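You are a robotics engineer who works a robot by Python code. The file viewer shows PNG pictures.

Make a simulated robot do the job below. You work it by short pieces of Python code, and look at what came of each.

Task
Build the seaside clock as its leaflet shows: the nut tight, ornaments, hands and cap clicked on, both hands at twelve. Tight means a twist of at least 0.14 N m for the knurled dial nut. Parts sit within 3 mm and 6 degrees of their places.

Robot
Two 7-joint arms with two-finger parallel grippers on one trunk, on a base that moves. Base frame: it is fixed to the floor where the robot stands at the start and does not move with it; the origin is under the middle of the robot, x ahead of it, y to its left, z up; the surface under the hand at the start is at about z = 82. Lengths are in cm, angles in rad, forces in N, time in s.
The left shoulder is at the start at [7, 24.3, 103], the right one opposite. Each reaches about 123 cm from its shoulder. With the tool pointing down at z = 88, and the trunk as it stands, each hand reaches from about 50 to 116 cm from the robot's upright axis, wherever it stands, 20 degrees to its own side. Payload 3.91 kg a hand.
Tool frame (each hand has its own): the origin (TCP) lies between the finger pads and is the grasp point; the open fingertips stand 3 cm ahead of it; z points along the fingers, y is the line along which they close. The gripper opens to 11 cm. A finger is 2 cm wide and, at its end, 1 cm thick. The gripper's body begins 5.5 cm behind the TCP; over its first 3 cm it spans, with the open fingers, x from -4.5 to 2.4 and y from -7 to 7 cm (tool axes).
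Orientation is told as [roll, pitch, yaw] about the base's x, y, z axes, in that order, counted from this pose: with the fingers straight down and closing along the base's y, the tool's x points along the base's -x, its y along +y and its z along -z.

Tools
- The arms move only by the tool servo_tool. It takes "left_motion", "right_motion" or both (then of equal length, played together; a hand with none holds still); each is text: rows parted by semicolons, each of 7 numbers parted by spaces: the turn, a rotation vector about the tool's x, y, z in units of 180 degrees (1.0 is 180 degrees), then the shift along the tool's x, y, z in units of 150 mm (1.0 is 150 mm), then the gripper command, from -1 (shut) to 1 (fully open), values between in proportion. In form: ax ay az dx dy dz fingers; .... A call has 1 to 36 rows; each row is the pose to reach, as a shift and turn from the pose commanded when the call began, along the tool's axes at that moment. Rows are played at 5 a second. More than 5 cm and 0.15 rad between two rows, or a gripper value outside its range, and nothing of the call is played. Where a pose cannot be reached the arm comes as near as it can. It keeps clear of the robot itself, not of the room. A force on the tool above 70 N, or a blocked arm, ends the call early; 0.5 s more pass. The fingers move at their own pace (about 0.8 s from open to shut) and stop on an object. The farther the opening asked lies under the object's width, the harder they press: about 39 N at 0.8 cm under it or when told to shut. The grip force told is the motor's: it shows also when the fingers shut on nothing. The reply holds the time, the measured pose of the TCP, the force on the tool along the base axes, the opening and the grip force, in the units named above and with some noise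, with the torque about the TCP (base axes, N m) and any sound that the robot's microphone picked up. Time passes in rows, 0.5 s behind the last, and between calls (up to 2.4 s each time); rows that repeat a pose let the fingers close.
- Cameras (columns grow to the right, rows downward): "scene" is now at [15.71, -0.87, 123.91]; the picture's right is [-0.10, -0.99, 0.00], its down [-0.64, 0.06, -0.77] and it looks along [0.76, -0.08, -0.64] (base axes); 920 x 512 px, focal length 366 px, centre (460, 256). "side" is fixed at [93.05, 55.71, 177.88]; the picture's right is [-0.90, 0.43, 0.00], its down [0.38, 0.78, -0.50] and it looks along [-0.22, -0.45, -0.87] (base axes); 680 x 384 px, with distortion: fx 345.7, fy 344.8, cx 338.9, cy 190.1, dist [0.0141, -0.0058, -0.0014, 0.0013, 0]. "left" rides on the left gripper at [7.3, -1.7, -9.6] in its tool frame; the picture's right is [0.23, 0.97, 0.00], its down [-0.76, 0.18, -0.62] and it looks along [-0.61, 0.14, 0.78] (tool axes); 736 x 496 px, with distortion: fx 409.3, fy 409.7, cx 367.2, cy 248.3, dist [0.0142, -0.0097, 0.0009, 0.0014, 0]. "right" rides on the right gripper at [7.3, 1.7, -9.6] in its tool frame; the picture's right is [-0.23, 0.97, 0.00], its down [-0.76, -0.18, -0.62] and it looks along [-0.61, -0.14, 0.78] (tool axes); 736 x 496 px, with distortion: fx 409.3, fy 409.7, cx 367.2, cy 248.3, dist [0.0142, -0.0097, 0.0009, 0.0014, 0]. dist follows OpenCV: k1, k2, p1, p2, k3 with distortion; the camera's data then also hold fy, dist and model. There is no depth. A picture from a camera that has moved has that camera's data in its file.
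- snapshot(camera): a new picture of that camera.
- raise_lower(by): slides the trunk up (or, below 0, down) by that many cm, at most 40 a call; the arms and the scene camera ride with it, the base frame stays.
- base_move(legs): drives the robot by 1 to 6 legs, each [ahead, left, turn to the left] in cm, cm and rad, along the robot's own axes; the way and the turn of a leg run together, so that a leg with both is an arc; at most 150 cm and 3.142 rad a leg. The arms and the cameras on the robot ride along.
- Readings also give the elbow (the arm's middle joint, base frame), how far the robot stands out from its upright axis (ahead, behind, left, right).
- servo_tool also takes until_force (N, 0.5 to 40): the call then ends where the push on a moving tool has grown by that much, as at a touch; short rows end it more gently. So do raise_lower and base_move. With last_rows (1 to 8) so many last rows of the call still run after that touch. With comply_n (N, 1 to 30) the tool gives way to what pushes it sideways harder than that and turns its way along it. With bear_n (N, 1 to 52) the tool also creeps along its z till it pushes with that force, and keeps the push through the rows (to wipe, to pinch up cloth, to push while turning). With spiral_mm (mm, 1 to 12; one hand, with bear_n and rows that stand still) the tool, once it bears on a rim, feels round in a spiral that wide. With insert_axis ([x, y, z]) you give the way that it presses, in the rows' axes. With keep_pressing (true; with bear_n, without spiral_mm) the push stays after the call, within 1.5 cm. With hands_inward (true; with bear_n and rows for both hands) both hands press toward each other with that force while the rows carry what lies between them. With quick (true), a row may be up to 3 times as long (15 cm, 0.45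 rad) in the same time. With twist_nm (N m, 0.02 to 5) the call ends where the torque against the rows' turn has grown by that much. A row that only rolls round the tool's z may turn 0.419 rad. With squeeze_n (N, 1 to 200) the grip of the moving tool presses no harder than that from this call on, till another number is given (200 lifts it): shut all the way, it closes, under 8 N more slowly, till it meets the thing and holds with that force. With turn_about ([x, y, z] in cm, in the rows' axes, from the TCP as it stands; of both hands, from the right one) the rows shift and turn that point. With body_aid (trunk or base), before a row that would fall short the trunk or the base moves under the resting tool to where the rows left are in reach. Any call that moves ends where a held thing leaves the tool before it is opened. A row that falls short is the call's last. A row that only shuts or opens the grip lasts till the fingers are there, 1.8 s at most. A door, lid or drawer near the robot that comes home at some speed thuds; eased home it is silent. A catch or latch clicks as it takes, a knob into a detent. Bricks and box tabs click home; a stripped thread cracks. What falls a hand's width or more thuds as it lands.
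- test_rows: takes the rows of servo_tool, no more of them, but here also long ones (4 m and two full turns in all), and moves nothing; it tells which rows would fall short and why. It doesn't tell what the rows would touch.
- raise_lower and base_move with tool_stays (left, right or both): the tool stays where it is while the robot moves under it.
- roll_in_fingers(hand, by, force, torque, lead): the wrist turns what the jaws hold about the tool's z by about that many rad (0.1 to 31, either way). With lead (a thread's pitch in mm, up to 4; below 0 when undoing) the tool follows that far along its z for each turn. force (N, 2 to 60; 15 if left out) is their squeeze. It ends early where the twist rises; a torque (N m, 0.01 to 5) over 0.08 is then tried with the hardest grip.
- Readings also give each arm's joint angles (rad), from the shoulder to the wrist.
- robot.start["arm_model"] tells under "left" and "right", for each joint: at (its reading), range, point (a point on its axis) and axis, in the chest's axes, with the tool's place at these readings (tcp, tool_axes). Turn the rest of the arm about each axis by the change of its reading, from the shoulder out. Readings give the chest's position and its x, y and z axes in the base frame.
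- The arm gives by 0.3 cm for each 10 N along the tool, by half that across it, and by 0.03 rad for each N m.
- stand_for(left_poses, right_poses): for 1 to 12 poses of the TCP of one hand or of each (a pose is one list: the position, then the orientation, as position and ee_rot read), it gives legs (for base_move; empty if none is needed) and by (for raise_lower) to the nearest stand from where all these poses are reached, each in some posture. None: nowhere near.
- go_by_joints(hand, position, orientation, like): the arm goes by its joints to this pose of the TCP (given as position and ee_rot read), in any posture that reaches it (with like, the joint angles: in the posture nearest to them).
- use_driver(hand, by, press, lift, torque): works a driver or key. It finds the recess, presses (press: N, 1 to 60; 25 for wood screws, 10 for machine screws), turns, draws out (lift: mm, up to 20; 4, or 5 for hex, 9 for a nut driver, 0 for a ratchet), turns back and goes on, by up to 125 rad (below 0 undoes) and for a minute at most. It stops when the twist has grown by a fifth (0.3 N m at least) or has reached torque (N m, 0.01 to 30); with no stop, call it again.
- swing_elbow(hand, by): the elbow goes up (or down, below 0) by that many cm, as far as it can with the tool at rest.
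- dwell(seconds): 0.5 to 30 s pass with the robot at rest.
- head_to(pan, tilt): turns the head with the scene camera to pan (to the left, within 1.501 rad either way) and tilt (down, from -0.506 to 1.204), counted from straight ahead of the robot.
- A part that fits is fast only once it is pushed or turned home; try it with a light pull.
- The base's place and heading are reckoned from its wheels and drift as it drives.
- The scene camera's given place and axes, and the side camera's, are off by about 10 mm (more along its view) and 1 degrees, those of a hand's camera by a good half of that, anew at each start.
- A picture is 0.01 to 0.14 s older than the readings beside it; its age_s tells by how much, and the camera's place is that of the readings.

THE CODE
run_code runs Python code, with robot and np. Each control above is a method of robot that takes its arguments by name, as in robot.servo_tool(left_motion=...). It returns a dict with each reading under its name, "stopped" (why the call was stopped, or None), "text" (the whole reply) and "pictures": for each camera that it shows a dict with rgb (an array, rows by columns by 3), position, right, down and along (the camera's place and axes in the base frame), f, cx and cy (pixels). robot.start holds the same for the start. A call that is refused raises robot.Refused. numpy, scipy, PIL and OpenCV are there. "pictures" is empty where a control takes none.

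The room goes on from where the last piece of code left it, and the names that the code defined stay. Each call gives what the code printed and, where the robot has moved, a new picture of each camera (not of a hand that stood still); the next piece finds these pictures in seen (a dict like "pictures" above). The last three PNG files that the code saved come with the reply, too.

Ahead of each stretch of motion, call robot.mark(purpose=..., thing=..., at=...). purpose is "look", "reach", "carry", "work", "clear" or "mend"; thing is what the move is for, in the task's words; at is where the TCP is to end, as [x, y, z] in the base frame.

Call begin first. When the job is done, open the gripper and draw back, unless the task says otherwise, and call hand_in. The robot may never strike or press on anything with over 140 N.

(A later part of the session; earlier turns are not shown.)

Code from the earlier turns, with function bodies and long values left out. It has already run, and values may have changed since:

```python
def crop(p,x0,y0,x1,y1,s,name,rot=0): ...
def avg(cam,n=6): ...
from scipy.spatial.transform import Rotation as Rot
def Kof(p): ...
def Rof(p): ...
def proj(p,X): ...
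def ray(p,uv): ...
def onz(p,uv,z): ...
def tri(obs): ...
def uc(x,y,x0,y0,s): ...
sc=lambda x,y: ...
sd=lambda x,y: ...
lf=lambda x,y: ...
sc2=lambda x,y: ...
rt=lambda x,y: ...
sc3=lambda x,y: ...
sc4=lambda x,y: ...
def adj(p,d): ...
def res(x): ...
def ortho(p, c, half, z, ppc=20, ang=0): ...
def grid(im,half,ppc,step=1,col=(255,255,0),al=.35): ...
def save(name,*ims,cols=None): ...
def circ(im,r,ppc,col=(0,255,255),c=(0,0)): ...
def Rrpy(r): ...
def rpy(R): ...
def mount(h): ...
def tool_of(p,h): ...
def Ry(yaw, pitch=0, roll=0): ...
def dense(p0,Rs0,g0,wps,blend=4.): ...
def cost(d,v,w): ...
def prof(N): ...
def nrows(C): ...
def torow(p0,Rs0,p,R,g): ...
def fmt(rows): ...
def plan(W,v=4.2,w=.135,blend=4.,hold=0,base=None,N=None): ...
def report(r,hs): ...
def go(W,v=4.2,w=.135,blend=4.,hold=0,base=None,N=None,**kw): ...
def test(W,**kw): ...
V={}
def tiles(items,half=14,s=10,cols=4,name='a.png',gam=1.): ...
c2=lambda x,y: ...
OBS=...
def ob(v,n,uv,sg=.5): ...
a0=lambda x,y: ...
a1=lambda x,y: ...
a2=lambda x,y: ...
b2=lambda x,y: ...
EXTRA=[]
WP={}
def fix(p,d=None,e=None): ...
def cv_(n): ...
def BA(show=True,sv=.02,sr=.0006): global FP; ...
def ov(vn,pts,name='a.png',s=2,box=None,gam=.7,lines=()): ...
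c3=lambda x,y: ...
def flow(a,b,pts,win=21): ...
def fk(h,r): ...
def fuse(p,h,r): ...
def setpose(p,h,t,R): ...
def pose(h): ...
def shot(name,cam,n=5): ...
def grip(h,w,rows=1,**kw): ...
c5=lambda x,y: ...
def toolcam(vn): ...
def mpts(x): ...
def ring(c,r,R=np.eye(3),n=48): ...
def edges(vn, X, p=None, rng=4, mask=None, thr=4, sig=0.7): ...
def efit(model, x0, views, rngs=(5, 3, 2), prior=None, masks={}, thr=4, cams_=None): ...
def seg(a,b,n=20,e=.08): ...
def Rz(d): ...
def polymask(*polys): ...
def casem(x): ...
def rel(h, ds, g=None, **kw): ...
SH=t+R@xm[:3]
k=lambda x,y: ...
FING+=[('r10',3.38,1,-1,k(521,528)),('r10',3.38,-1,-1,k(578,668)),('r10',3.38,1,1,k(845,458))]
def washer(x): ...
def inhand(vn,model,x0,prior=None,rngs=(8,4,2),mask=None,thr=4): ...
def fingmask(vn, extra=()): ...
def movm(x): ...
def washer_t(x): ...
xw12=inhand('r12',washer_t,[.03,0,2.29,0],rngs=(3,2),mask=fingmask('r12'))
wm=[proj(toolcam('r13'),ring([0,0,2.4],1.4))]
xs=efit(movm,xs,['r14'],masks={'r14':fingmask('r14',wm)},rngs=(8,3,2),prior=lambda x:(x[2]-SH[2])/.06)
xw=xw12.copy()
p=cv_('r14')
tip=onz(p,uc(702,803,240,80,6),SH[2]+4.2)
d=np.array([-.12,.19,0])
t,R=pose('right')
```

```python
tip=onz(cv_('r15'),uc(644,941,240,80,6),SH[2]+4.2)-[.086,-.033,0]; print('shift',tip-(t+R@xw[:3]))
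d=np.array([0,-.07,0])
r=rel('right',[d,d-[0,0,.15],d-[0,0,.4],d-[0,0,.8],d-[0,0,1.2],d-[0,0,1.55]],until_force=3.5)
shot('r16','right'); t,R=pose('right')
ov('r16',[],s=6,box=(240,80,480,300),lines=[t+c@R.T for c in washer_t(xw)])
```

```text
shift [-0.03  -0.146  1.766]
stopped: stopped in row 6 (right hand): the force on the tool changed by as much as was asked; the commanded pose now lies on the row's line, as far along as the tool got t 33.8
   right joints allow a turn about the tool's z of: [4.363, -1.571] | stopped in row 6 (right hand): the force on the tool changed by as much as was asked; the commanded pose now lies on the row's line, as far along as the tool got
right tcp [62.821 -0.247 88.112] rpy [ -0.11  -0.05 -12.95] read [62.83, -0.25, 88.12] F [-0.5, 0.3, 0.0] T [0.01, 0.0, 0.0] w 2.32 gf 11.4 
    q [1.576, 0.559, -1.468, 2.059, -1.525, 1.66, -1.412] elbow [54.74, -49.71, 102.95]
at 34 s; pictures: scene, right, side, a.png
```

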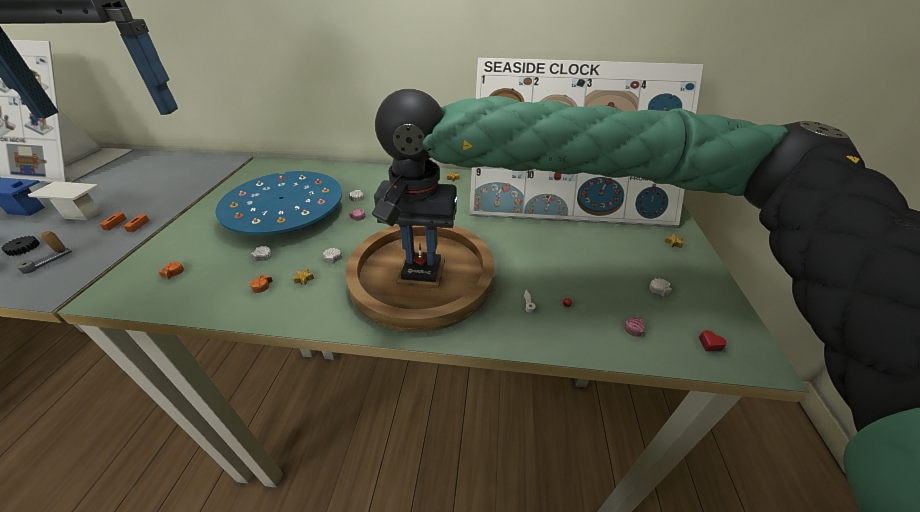

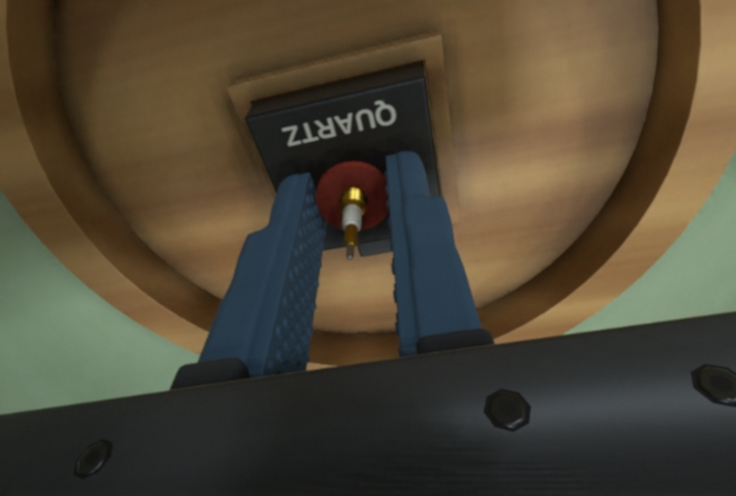

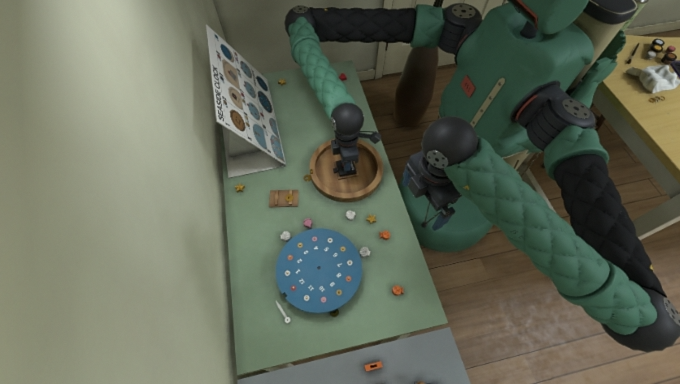

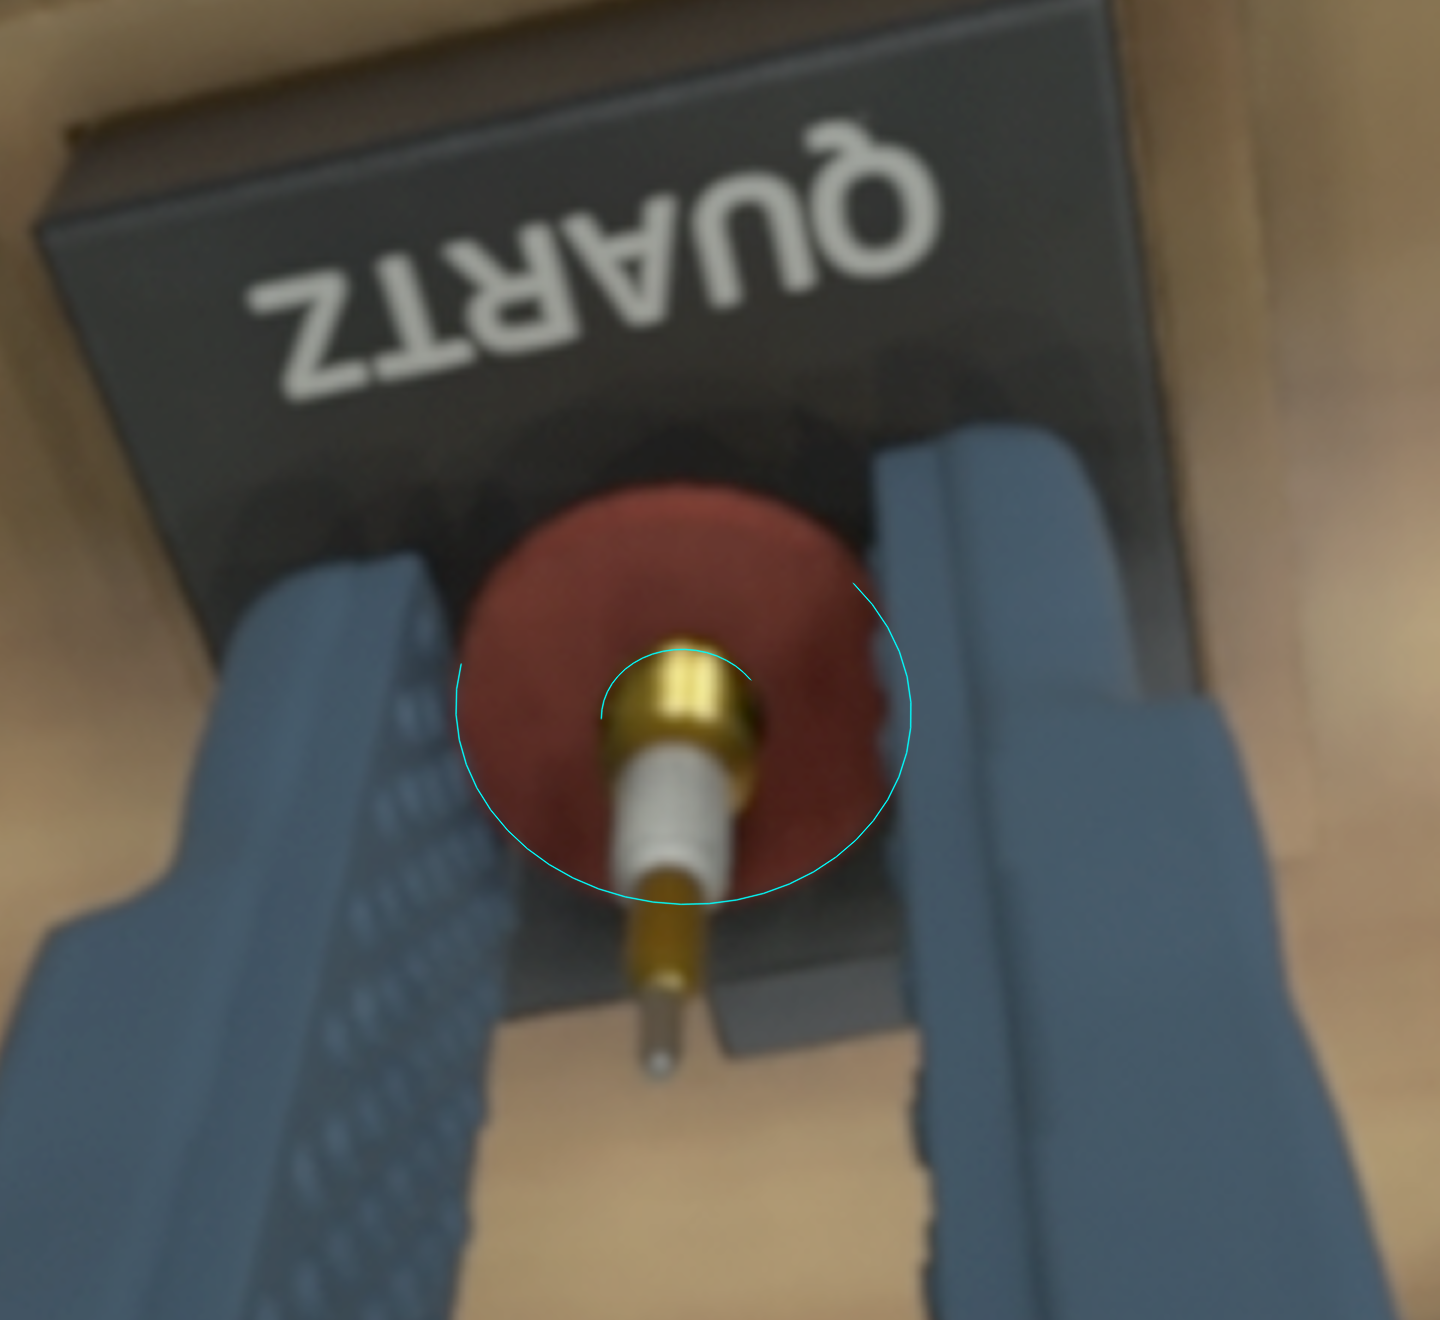

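```python
r=rel('right',[[-.01,0,-.3],[-.02,0,-.6]],until_force=7)
robot.mark(purpose='clear',thing='red washer',at=[62.8,-.2,93])
r=grip('right',3.2)
shot('r17','right'); ov('r17',[],s=6,box=(240,80,480,320))
# the dial, from the standing cameras
def dialpts(x,hs=range(1,13),z=0): return np.array([x[:3]+Rz(x[3]-30*h)@[x[4],0,z] for h in hs])
def dialm(x):
    o=[ring(x[:3],x[5],n=160)]+[ring(q,.72,n=24) for q in dialpts(x)]+[ring(x[:3],.44,n=16)]; return o
shot('l17','left'); V['l0']['w']=11.
xd=efit(dialm,np.r_[WP['hole'],13.7,8.62,11.75],['l0','l17','si0','sc0'],masks={'l0':fingmask('l0'),'l17':fingmask('l17')},rngs=(3,2,1.5)); print(xd,efit.info)
ov('l17',[],s=6,box=(170,150,400,335),lines=dialm(xd),name='b.png')
```

```text
stopped: None t 34.5
   right joints allow a turn about the tool's z of: [4.363, -1.571]
right tcp [62.822 -0.263 87.554] rpy [ -0.03  -0.08 -12.94] read [62.85, -0.23, 87.57] F [1.3, -0.4, 0.2] T [0.04, -0.01, -0.01] w 2.32 gf 11.3 
    q [1.571, 0.559, -1.473, 2.061, -1.534, 1.656, -1.412] elbow [54.69, -49.66, 102.72]
stopped: None t 35.0
   right joints allow a turn about the tool's z of: [4.363, -1.571]
right tcp [62.803 -0.275 87.552] rpy [ -0.07  -0.01 -12.94] read [62.83, -0.24, 87.57] F [0.2, -0.6, 0.8] T [0.01, -0.01, 0.02] w 3.23 gf 0.1 
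    q [1.571, 0.559, -1.473, 2.061, -1.534, 1.656, -1.412] elbow [54.69, -49.66, 102.72]
[84.722 27.181 85.668 13.734  8.576 11.753] (1712, np.float64(0.1808276903695139))
at 35 s; pictures: scene, right, side, a.png, b.png
```

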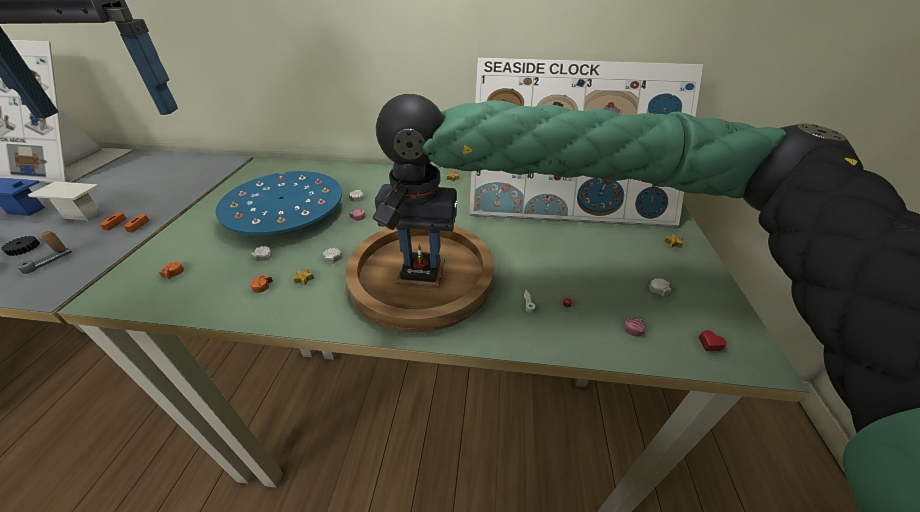

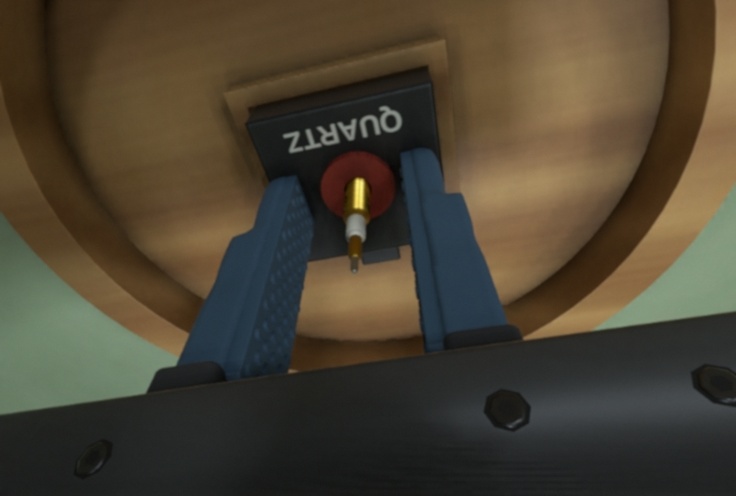

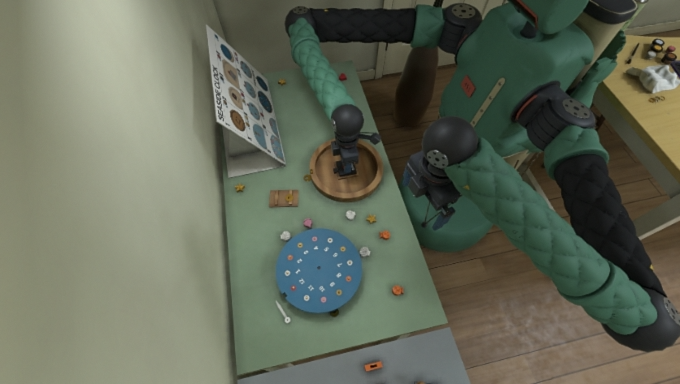

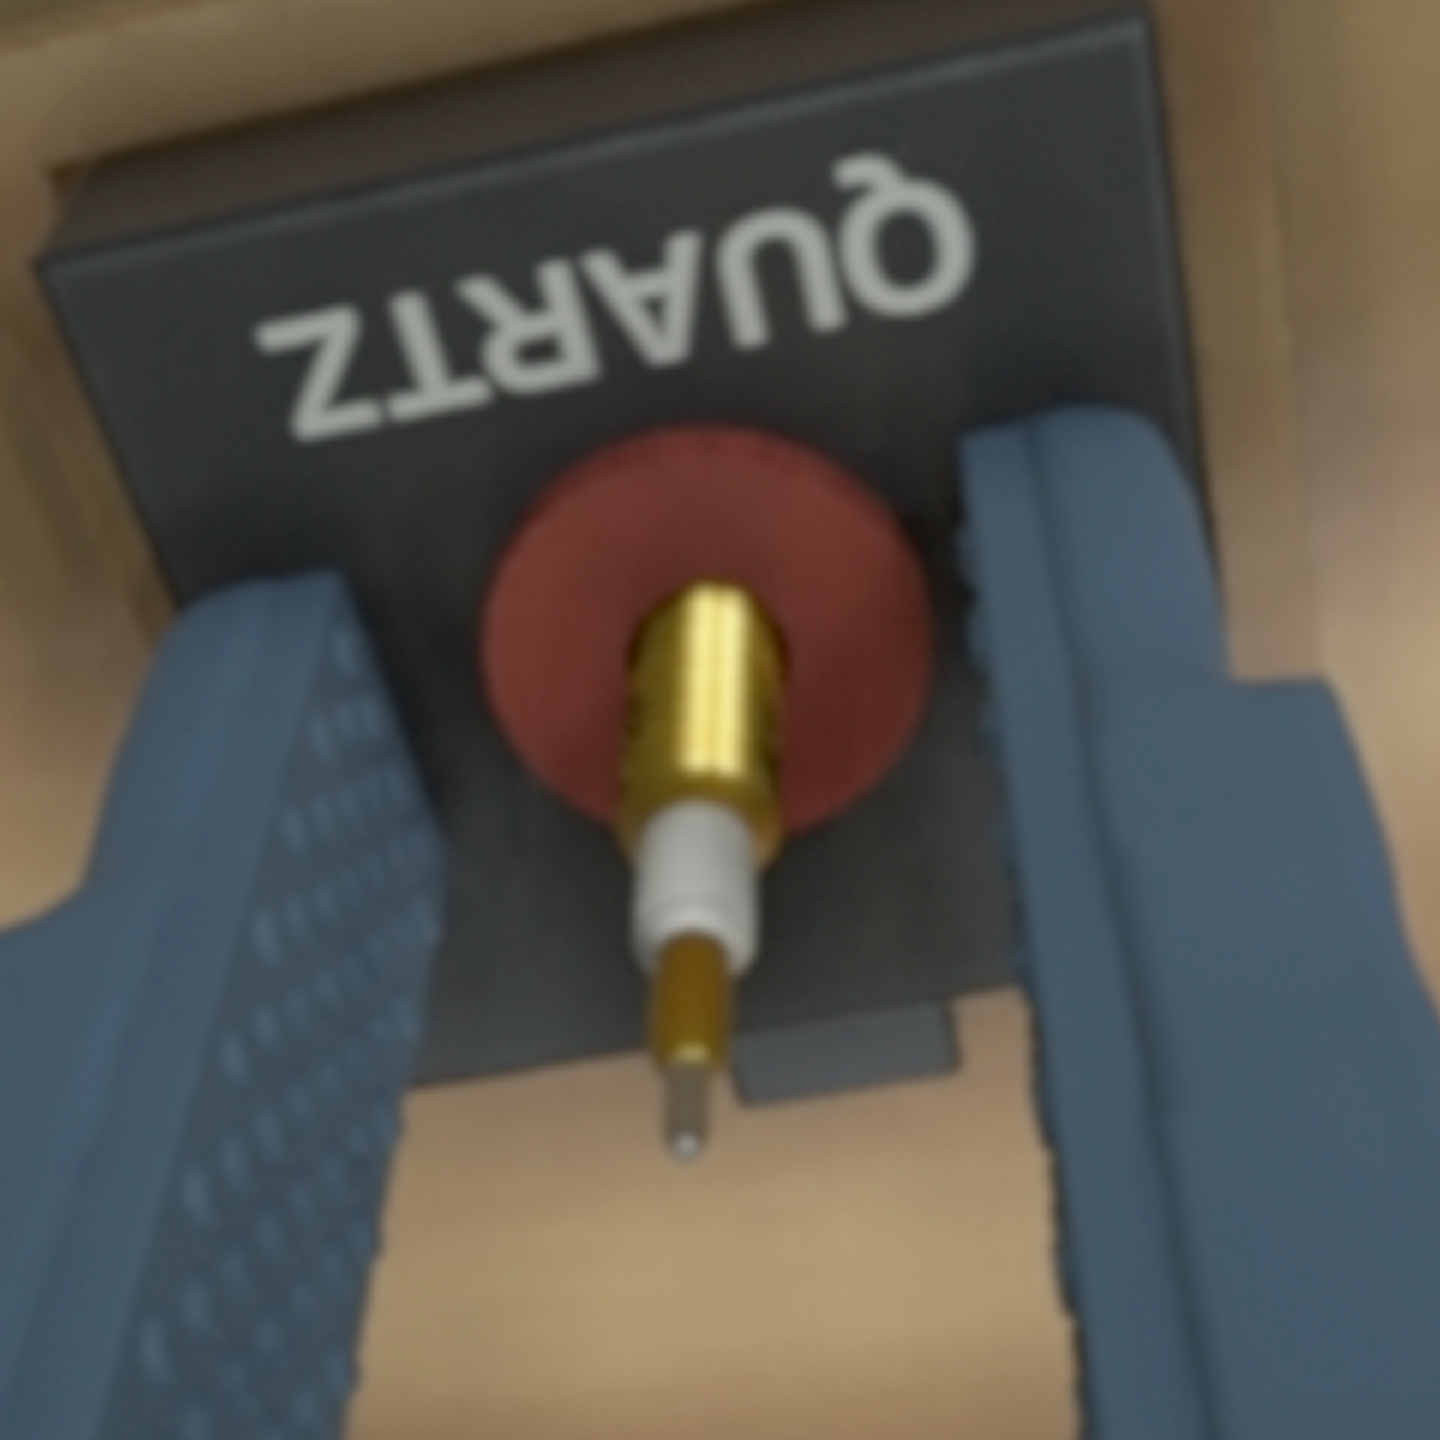

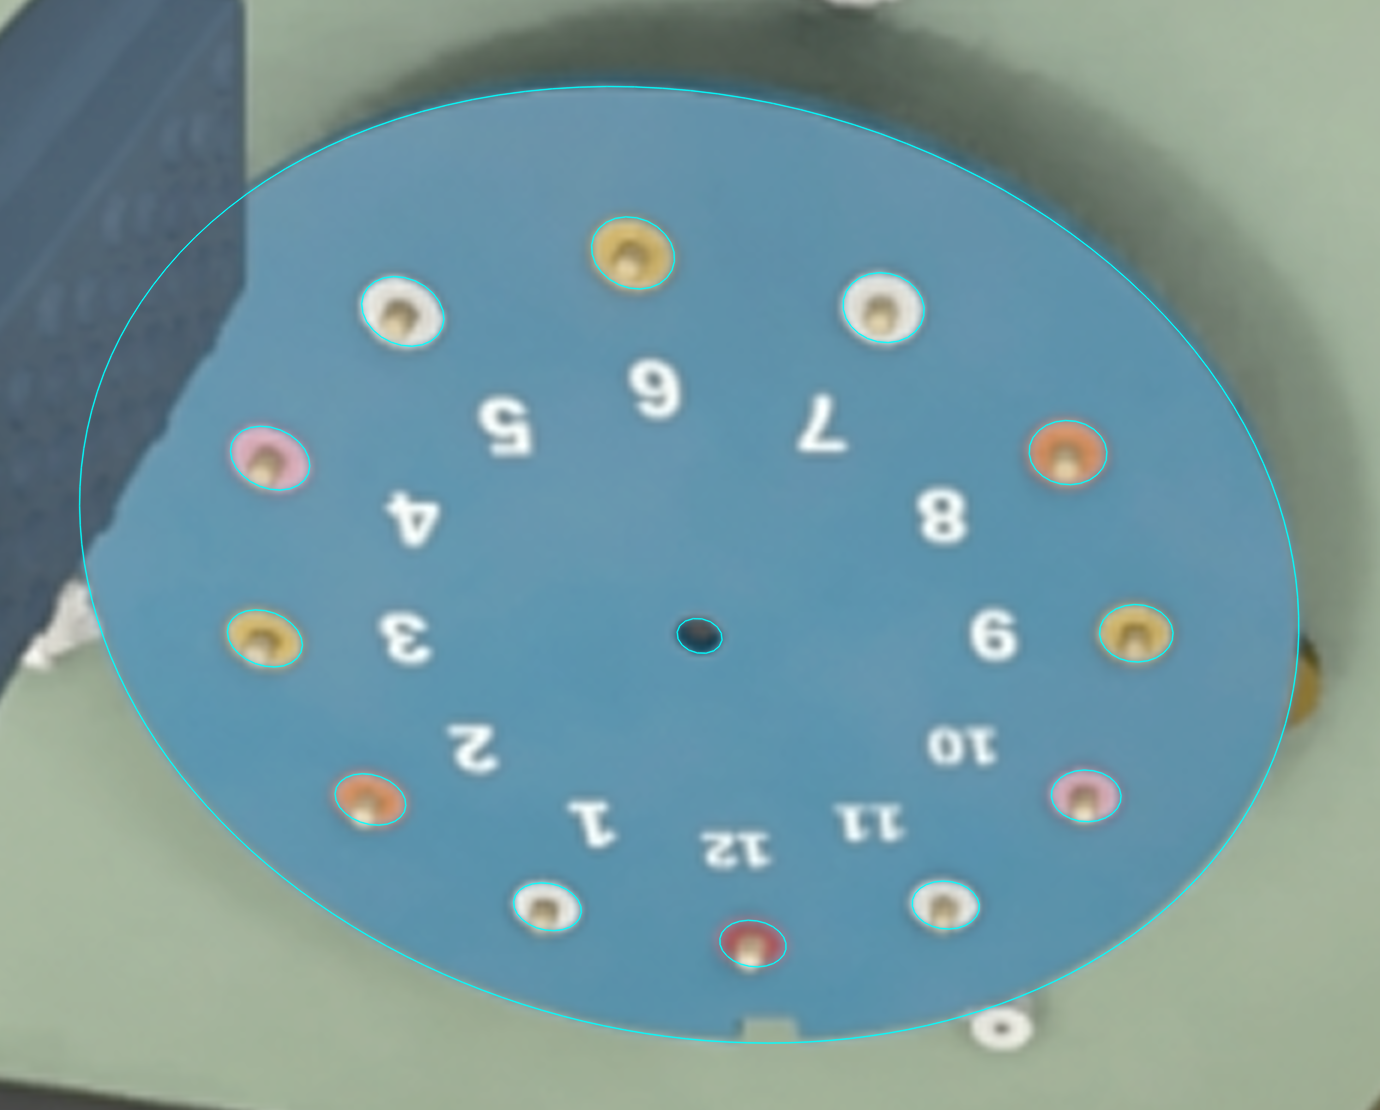

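```python
p3,p9=dialpts(xd,[3,9]); print(p3,p9); aD=xd[3]
Wp={'right':[([62.8,-.27,93.5],Ry(-8),3.2),(p3+[-2,-1.5,7.5],Ry(aD+25),2.6),(p3+[0,0,5.3],Ry(aD+28),2.4)],
    'left':[(p9+[-3,0,11],Ry(aD-24),3.5),(p9+[0,0,5.3],Ry(aD-28),2.4)]}
test(Wp)
robot.mark(purpose='reach',thing='dial',at=list(p3+[0,0,3.1]))
r=go(Wp,blend=2.5,hold=1)
shot('r18','right');shot('l18','left');shot('sc18','scene')
ov('r18',dialpts(xd),lines=dialm(xd)); ov('l18',dialpts(xd),lines=dialm(xd),name='b.png')
```

```text
[86.758 18.851 85.668] [82.686 35.512 85.668]
11 rows: every row is in reach
stopped: None t 39.3
   left joints allow a turn about the tool's z of: [3.316, -2.443] | right joints allow a turn about the tool's z of: [5.76, -0.175]
right tcp [86.948 19.028 90.906] rpy [ 0.   -0.02 41.69] read [86.93, 19.1, 90.89] F [-0.5, -0.8, -0.1] T [0.0, -0.01, 0.01] w 2.61 gf 0.1 
    q [1.614, 0.075, -1.466, 1.203, -1.578, 1.677, -2.742] elbow [61.16, -24.71, 105.26]
left tcp [82.639 35.548 91.3  ] rpy [ -0.14   0.   -14.1 ] read [82.55, 35.53, 91.33] F [-0.4, -1.0, -0.3] T [0.01, 0.04, -0.01] w 2.37 gf 0.0 
    q [1.642, 0.934, -1.504, 1.662, 1.616, -1.682, 0.485] elbow [41.89, 65.63, 104.85]
at 39 s; pictures: scene, right, left, side, a.png, b.png
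```

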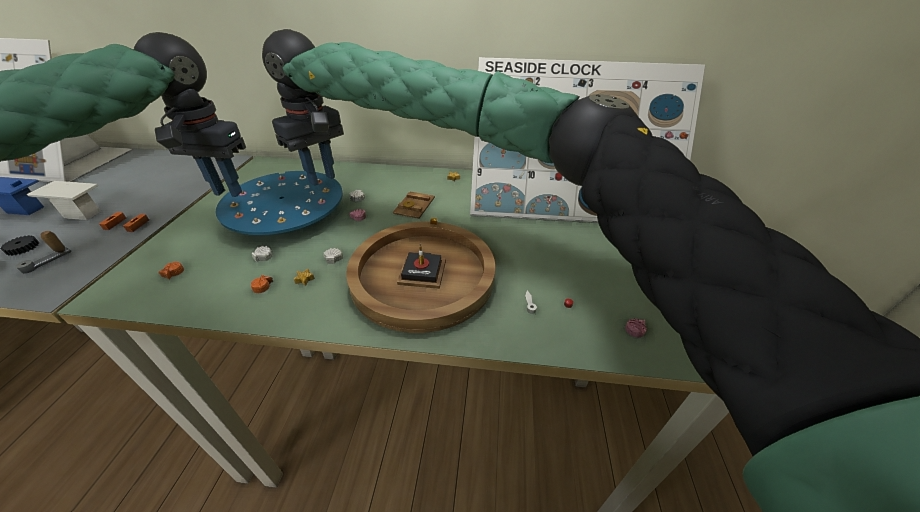

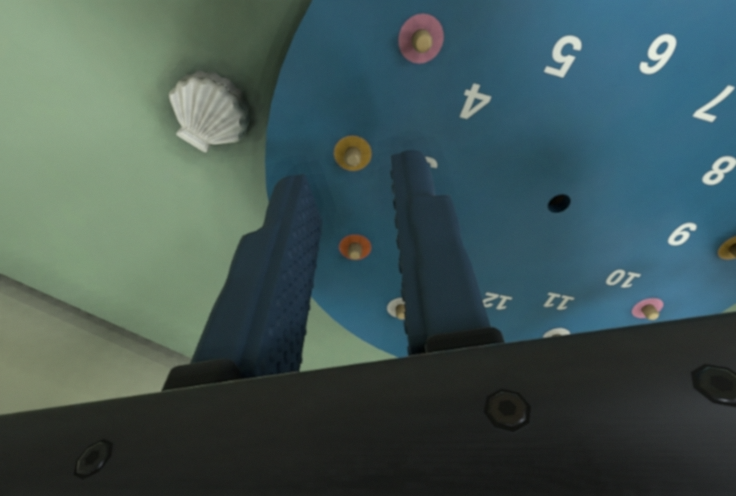

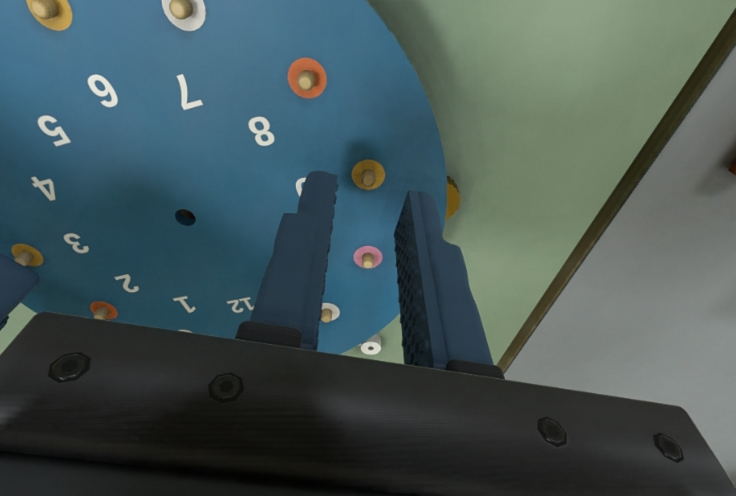

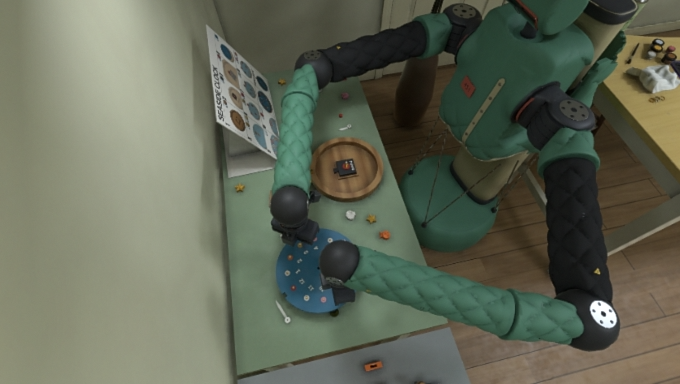

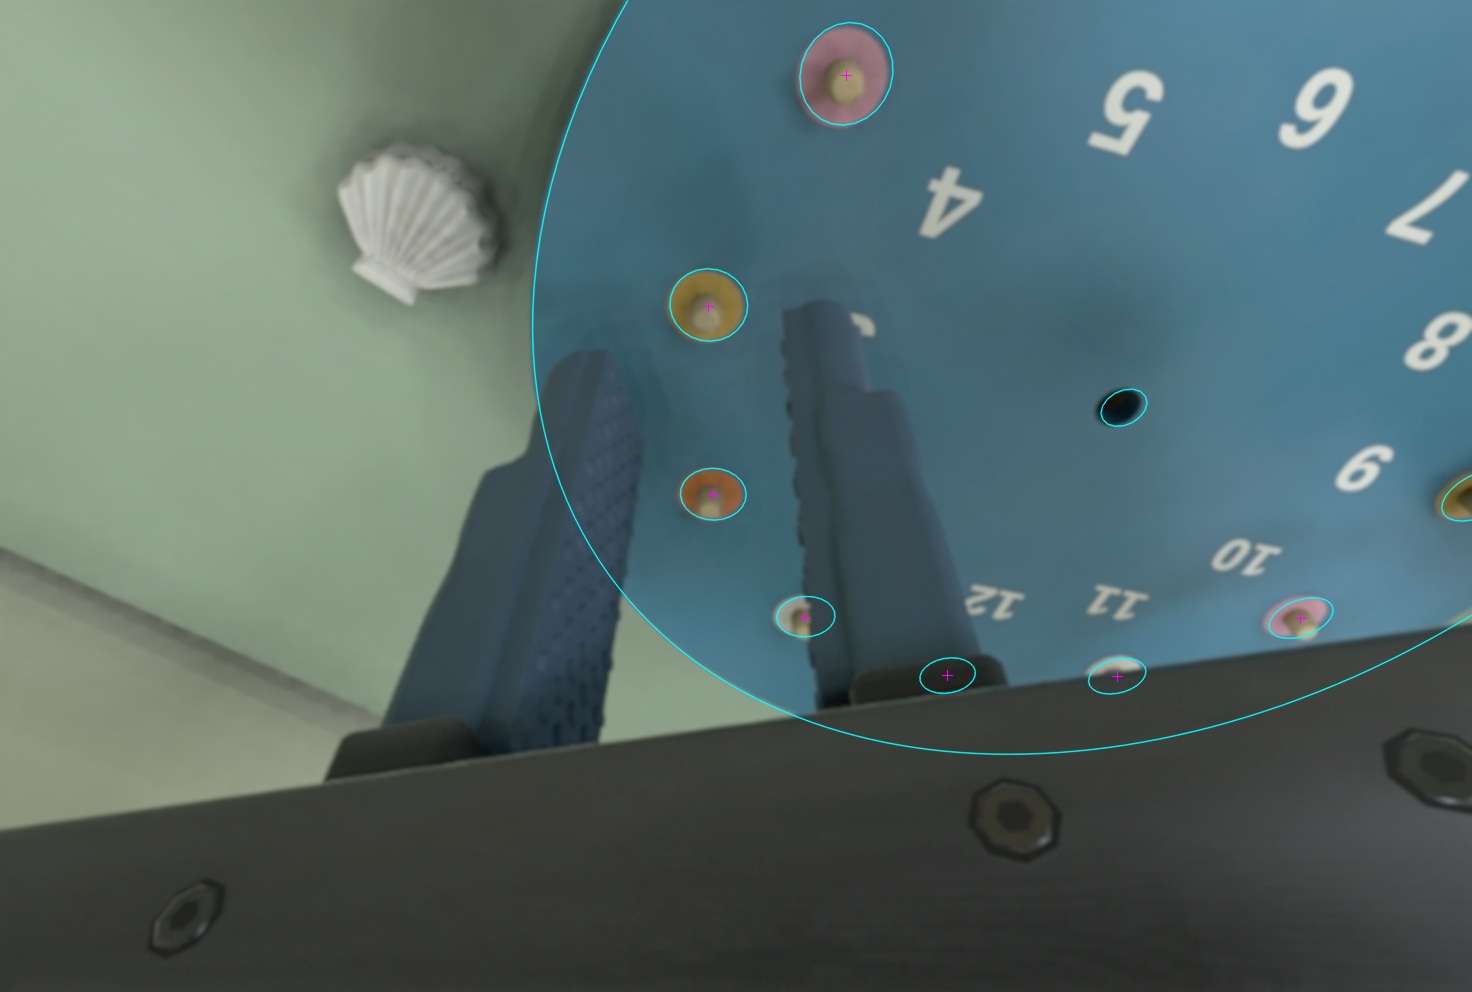

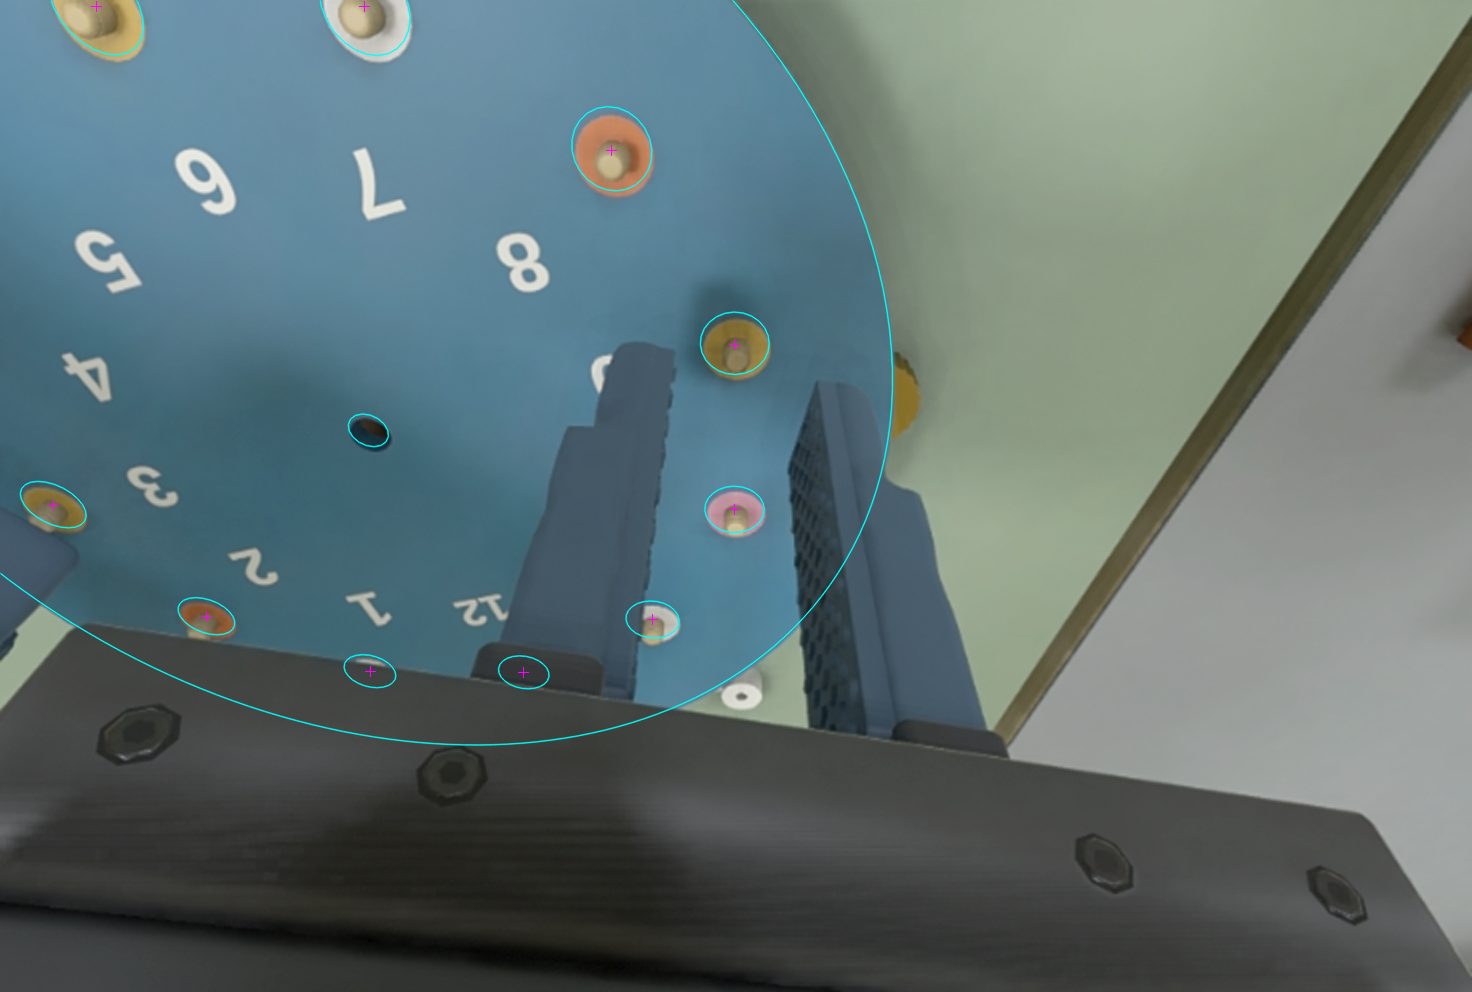

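```python
def ringobs(vn,c,r=.72,rngs=(5,2,1.5),mask=None):
    mask=mask or (fingmask(vn) if V[vn]['cam'] in('left','right') else None)
    u=proj(cv_(vn),ring(c,r)); 
    if (mask is not None and mask(u).mean()<.9) or u.min()<3 or u[:,0].max()>V[vn]['rgb'].shape[1]-4: return None
    x=efit(lambda x:[ring([x[0],x[1],c[2]],x[2],n=40)],[c[0],c[1],r],[vn],rngs=rngs,masks={vn:mask},prior=lambda x:(x[2]-r)/.03)
    return proj(cv_(vn),[x[0],x[1],c[2]])[0],x[2],efit.info[1]
OBS=[o for o in OBS if not(o[0]=='l0' and o[1] in('p3','p6','p9','p12','hole'))]
for vn in ['r18','l18','l17','l0']:
    for h,c in list(zip(range(1,13),dialpts(xd)))+[(0,xd[:3])]:
        o=ringobs(vn,c,.72 if h else .44,rngs=(5,2,1.5) if vn[1:]=='18' else (2,1.5))
        if o is None or (vn=='l18' and h==3): continue
        n='p%d'%h if h else 'hole'; ob(vn,n,o[0],.3); WP.setdefault(n,c)
        if vn[1:]=='18': print(vn,n,o)
def dialcon(W):
    hs=[h for h in range(1,13) if 'p%d'%h in W]; Q=np.array([Rz(30*h)@(W['p%d'%h]-W['hole']) for h in hs]); m=Q.mean(0); m[2]=0
    return ((Q-m)/.015).ravel()
EXTRA.append(dialcon)
tiles([('l18',c3(675,350)),('l18',c3(819,381)),('l18',c3(789,470)),('r18',c3(608,349)),('r18',c3(644,445)),('r18',c3(783,310))],gam=.6)
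BA(sv=.05,sr=.0012)
print(WP['hole'],np.linalg.norm(WP['p3']-WP['p9'])/2)
ov('l18',[],s=10,box=(330,140,410,290),name='b.png',lines=[ring(WP['p%d'%h]+[0,0,z],.25) for h in (9,10) for z in (0,.55)])
```

```text
r18 p2 (array([354.663, 246.958]), np.float64(0.7020431857550956), np.float64(0.05380173973117645))
r18 p3 (array([352.238, 153.293]), np.float64(0.700787744326702), np.float64(0.05407888445709879))
r18 p4 (array([420.47,  38.91]), np.float64(0.7004605849773287), np.float64(0.04869947372409948))
r18 hole (array([558.591, 203.268]), np.float64(0.4272184485886905), np.float64(0.06657351230246421))
l18 p8 (array([306.699,  78.164]), np.float64(0.7013672861177255), np.float64(0.0466531260280731))
l18 p9 (array([367.835, 174.575]), np.float64(0.7019339182740096), np.float64(0.06821621937881231))
l18 p10 (array([367.535, 256.878]), np.float64(0.70315920035201), np.float64(0.06772544990344859))
l18 hole (array([184.846, 217.199]), np.float64(0.4475782779712586), np.float64(0.0659632353781171))
scene [-0.135 -1.075  0.353] [0.413 0.95  0.302] sd [0.203 0.294 0.147] [0.25  0.166 0.118]
side [-0.346 -0.286 -0.097] [0.003 0.662 0.238] sd [0.601 0.444 0.294] [0.234 0.326 0.221]
left [ 0.126 -0.231 -0.45 ] [ 0.554 -0.422 -0.14 ] sd [0.03  0.074 0.09 ] [0.104 0.093 0.074]
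right [ 0.449 -0.002  0.973] [ 0.164 -0.052 -0.087] sd [0.032 0.08  0.088] [0.166 0.119 0.064]
finger [0.965 2.944 0.079] [0.007 0.109 0.017] max res 2.3 cost 42.57957214408593 515
{'r10': [('star3', [1.0, 1.3])]}
[84.813 27.181 85.607] 8.595206493308819
at 39 s; pictures: a.png, b.png
```

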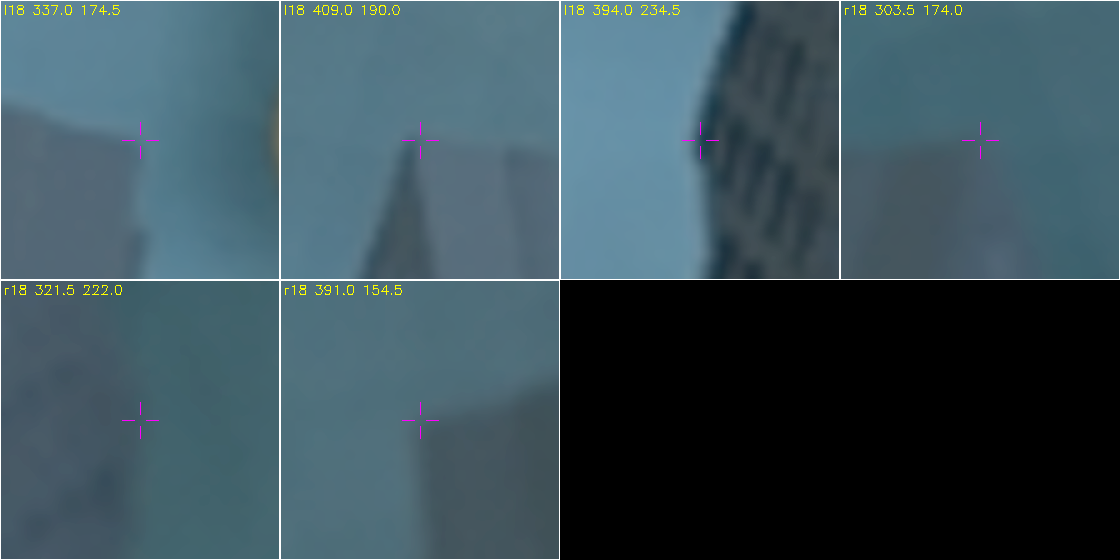

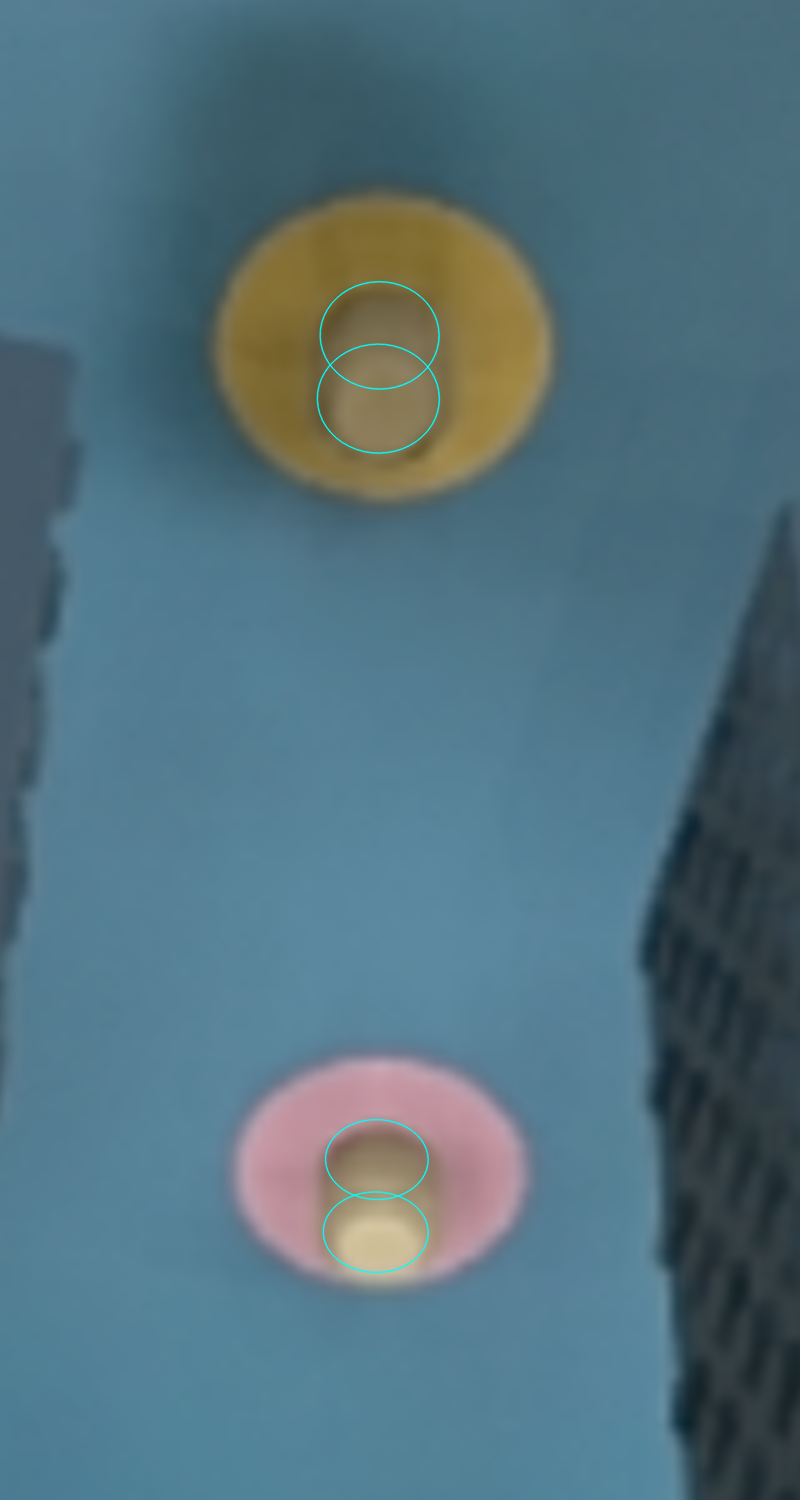

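```python
FING+=[('l18',2.37,1,-1,(336.8,174.8)),('l18',2.37,1,1,(408.3,189.8)),('l18',2.37,-1,1,(393.5,234.8))]
BA(False,sv=.05,sr=.0012)
def dial6(x,hs=range(1,13),rim=True,hole=True):
    # x: centre, yaw, tilt x, tilt y
    R=Rot.from_rotvec(np.radians([x[4],x[5],0])).as_matrix() if len(x)>4 else np.eye(3); R=R@Rz(x[3]); c=np.array(x[:3])
    o=[ring(c+R@Rz(-30*h)@[8.6,0,0],.70,R,n=32) for h in hs]
    if hole: o.append(ring(c,.435,R,n=24))
    if rim: o.append(ring(c,11.76,R,n=200))
    return o
def pegs(x,h): 
    R=Rot.from_rotvec(np.radians([x[4],x[5],0])).as_matrix() if len(x)>4 else np.eye(3); return np.array(x[:3])+R@Rz(x[3]-30*h)@[8.6,0,0]
x0=np.r_[WP['hole'],13.73]; DF={}
for vn,h in [('r18','right'),('l18','left')]:
    DF[h]=efit(dial6,x0,[vn],masks={vn:fingmask(vn)},rngs=(4,2,1.5)); print(vn,DF[h],efit.info)
Wp={}
for h,k,a in [('right',3,28),('left',9,-28)]:
    q=pegs(DF[h],k); Wp[h]=[(q+[0,0,4.2],Ry(aD+a),1.7),(q+[0,0,3.25],Ry(aD+a),1.5)]
r=go(Wp,v=1.2,blend=.5,hold=1)
for vn,h,k in [('r19','right',3),('l19','left',9)]:
    shot(vn,h); DF[h]=efit(dial6,DF[h],[vn],masks={vn:fingmask(vn)},rngs=(6,2,1.5)); t,R=pose(h); print(vn,DF[h],efit.info,'peg in tool',R.T@(pegs(DF[h],k)-t))
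ov('r19',[],lines=dial6(DF['right']));ov('l19',[],lines=dial6(DF['left']),name='b.png')
```

```text
r18 [84.783 27.169 85.57  13.766] (166, np.float64(0.17699765927363115))
l18 [84.826 27.199 85.687 13.751] (223, np.float64(0.08408734570473488))
stopped: None t 41.1
   left joints allow a turn about the tool's z of: [3.316, -2.443] | right joints allow a turn about the tool's z of: [5.76, -0.175]
right tcp [86.769 18.78  88.862] rpy [ 0.24 -0.19 41.64] read [86.79, 18.73, 88.91] F [-0.3, -0.2, 0.0] T [0.01, -0.01, -0.03] w 1.72 gf 0.1 
    q [1.593, 0.086, -1.477, 1.222, -1.588, 1.656, -2.735] elbow [61.35, -25.21, 104.25]
left tcp [82.705 35.44  88.802] rpy [ -0.04   0.05 -14.52] read [82.71, 35.57, 88.83] F [0.0, 0.1, -0.5] T [0.02, -0.03, 0.0] w 1.51 gf 0.1 
    q [1.613, 0.934, -1.51, 1.663, 1.593, -1.658, 0.478] elbow [42.25, 65.42, 104.14]
r19 [84.894 27.138 85.624 13.688] (114, np.float64(0.20188430783333225)) peg in tool [-0.11  -0.118  3.238]
l19 [84.78  27.13  85.676 13.83 ] (132, np.float64(0.08463958998653445)) peg in tool [-0.011  0.047  3.127]
at 41 s; pictures: scene, right, left, side, a.png, b.png
```

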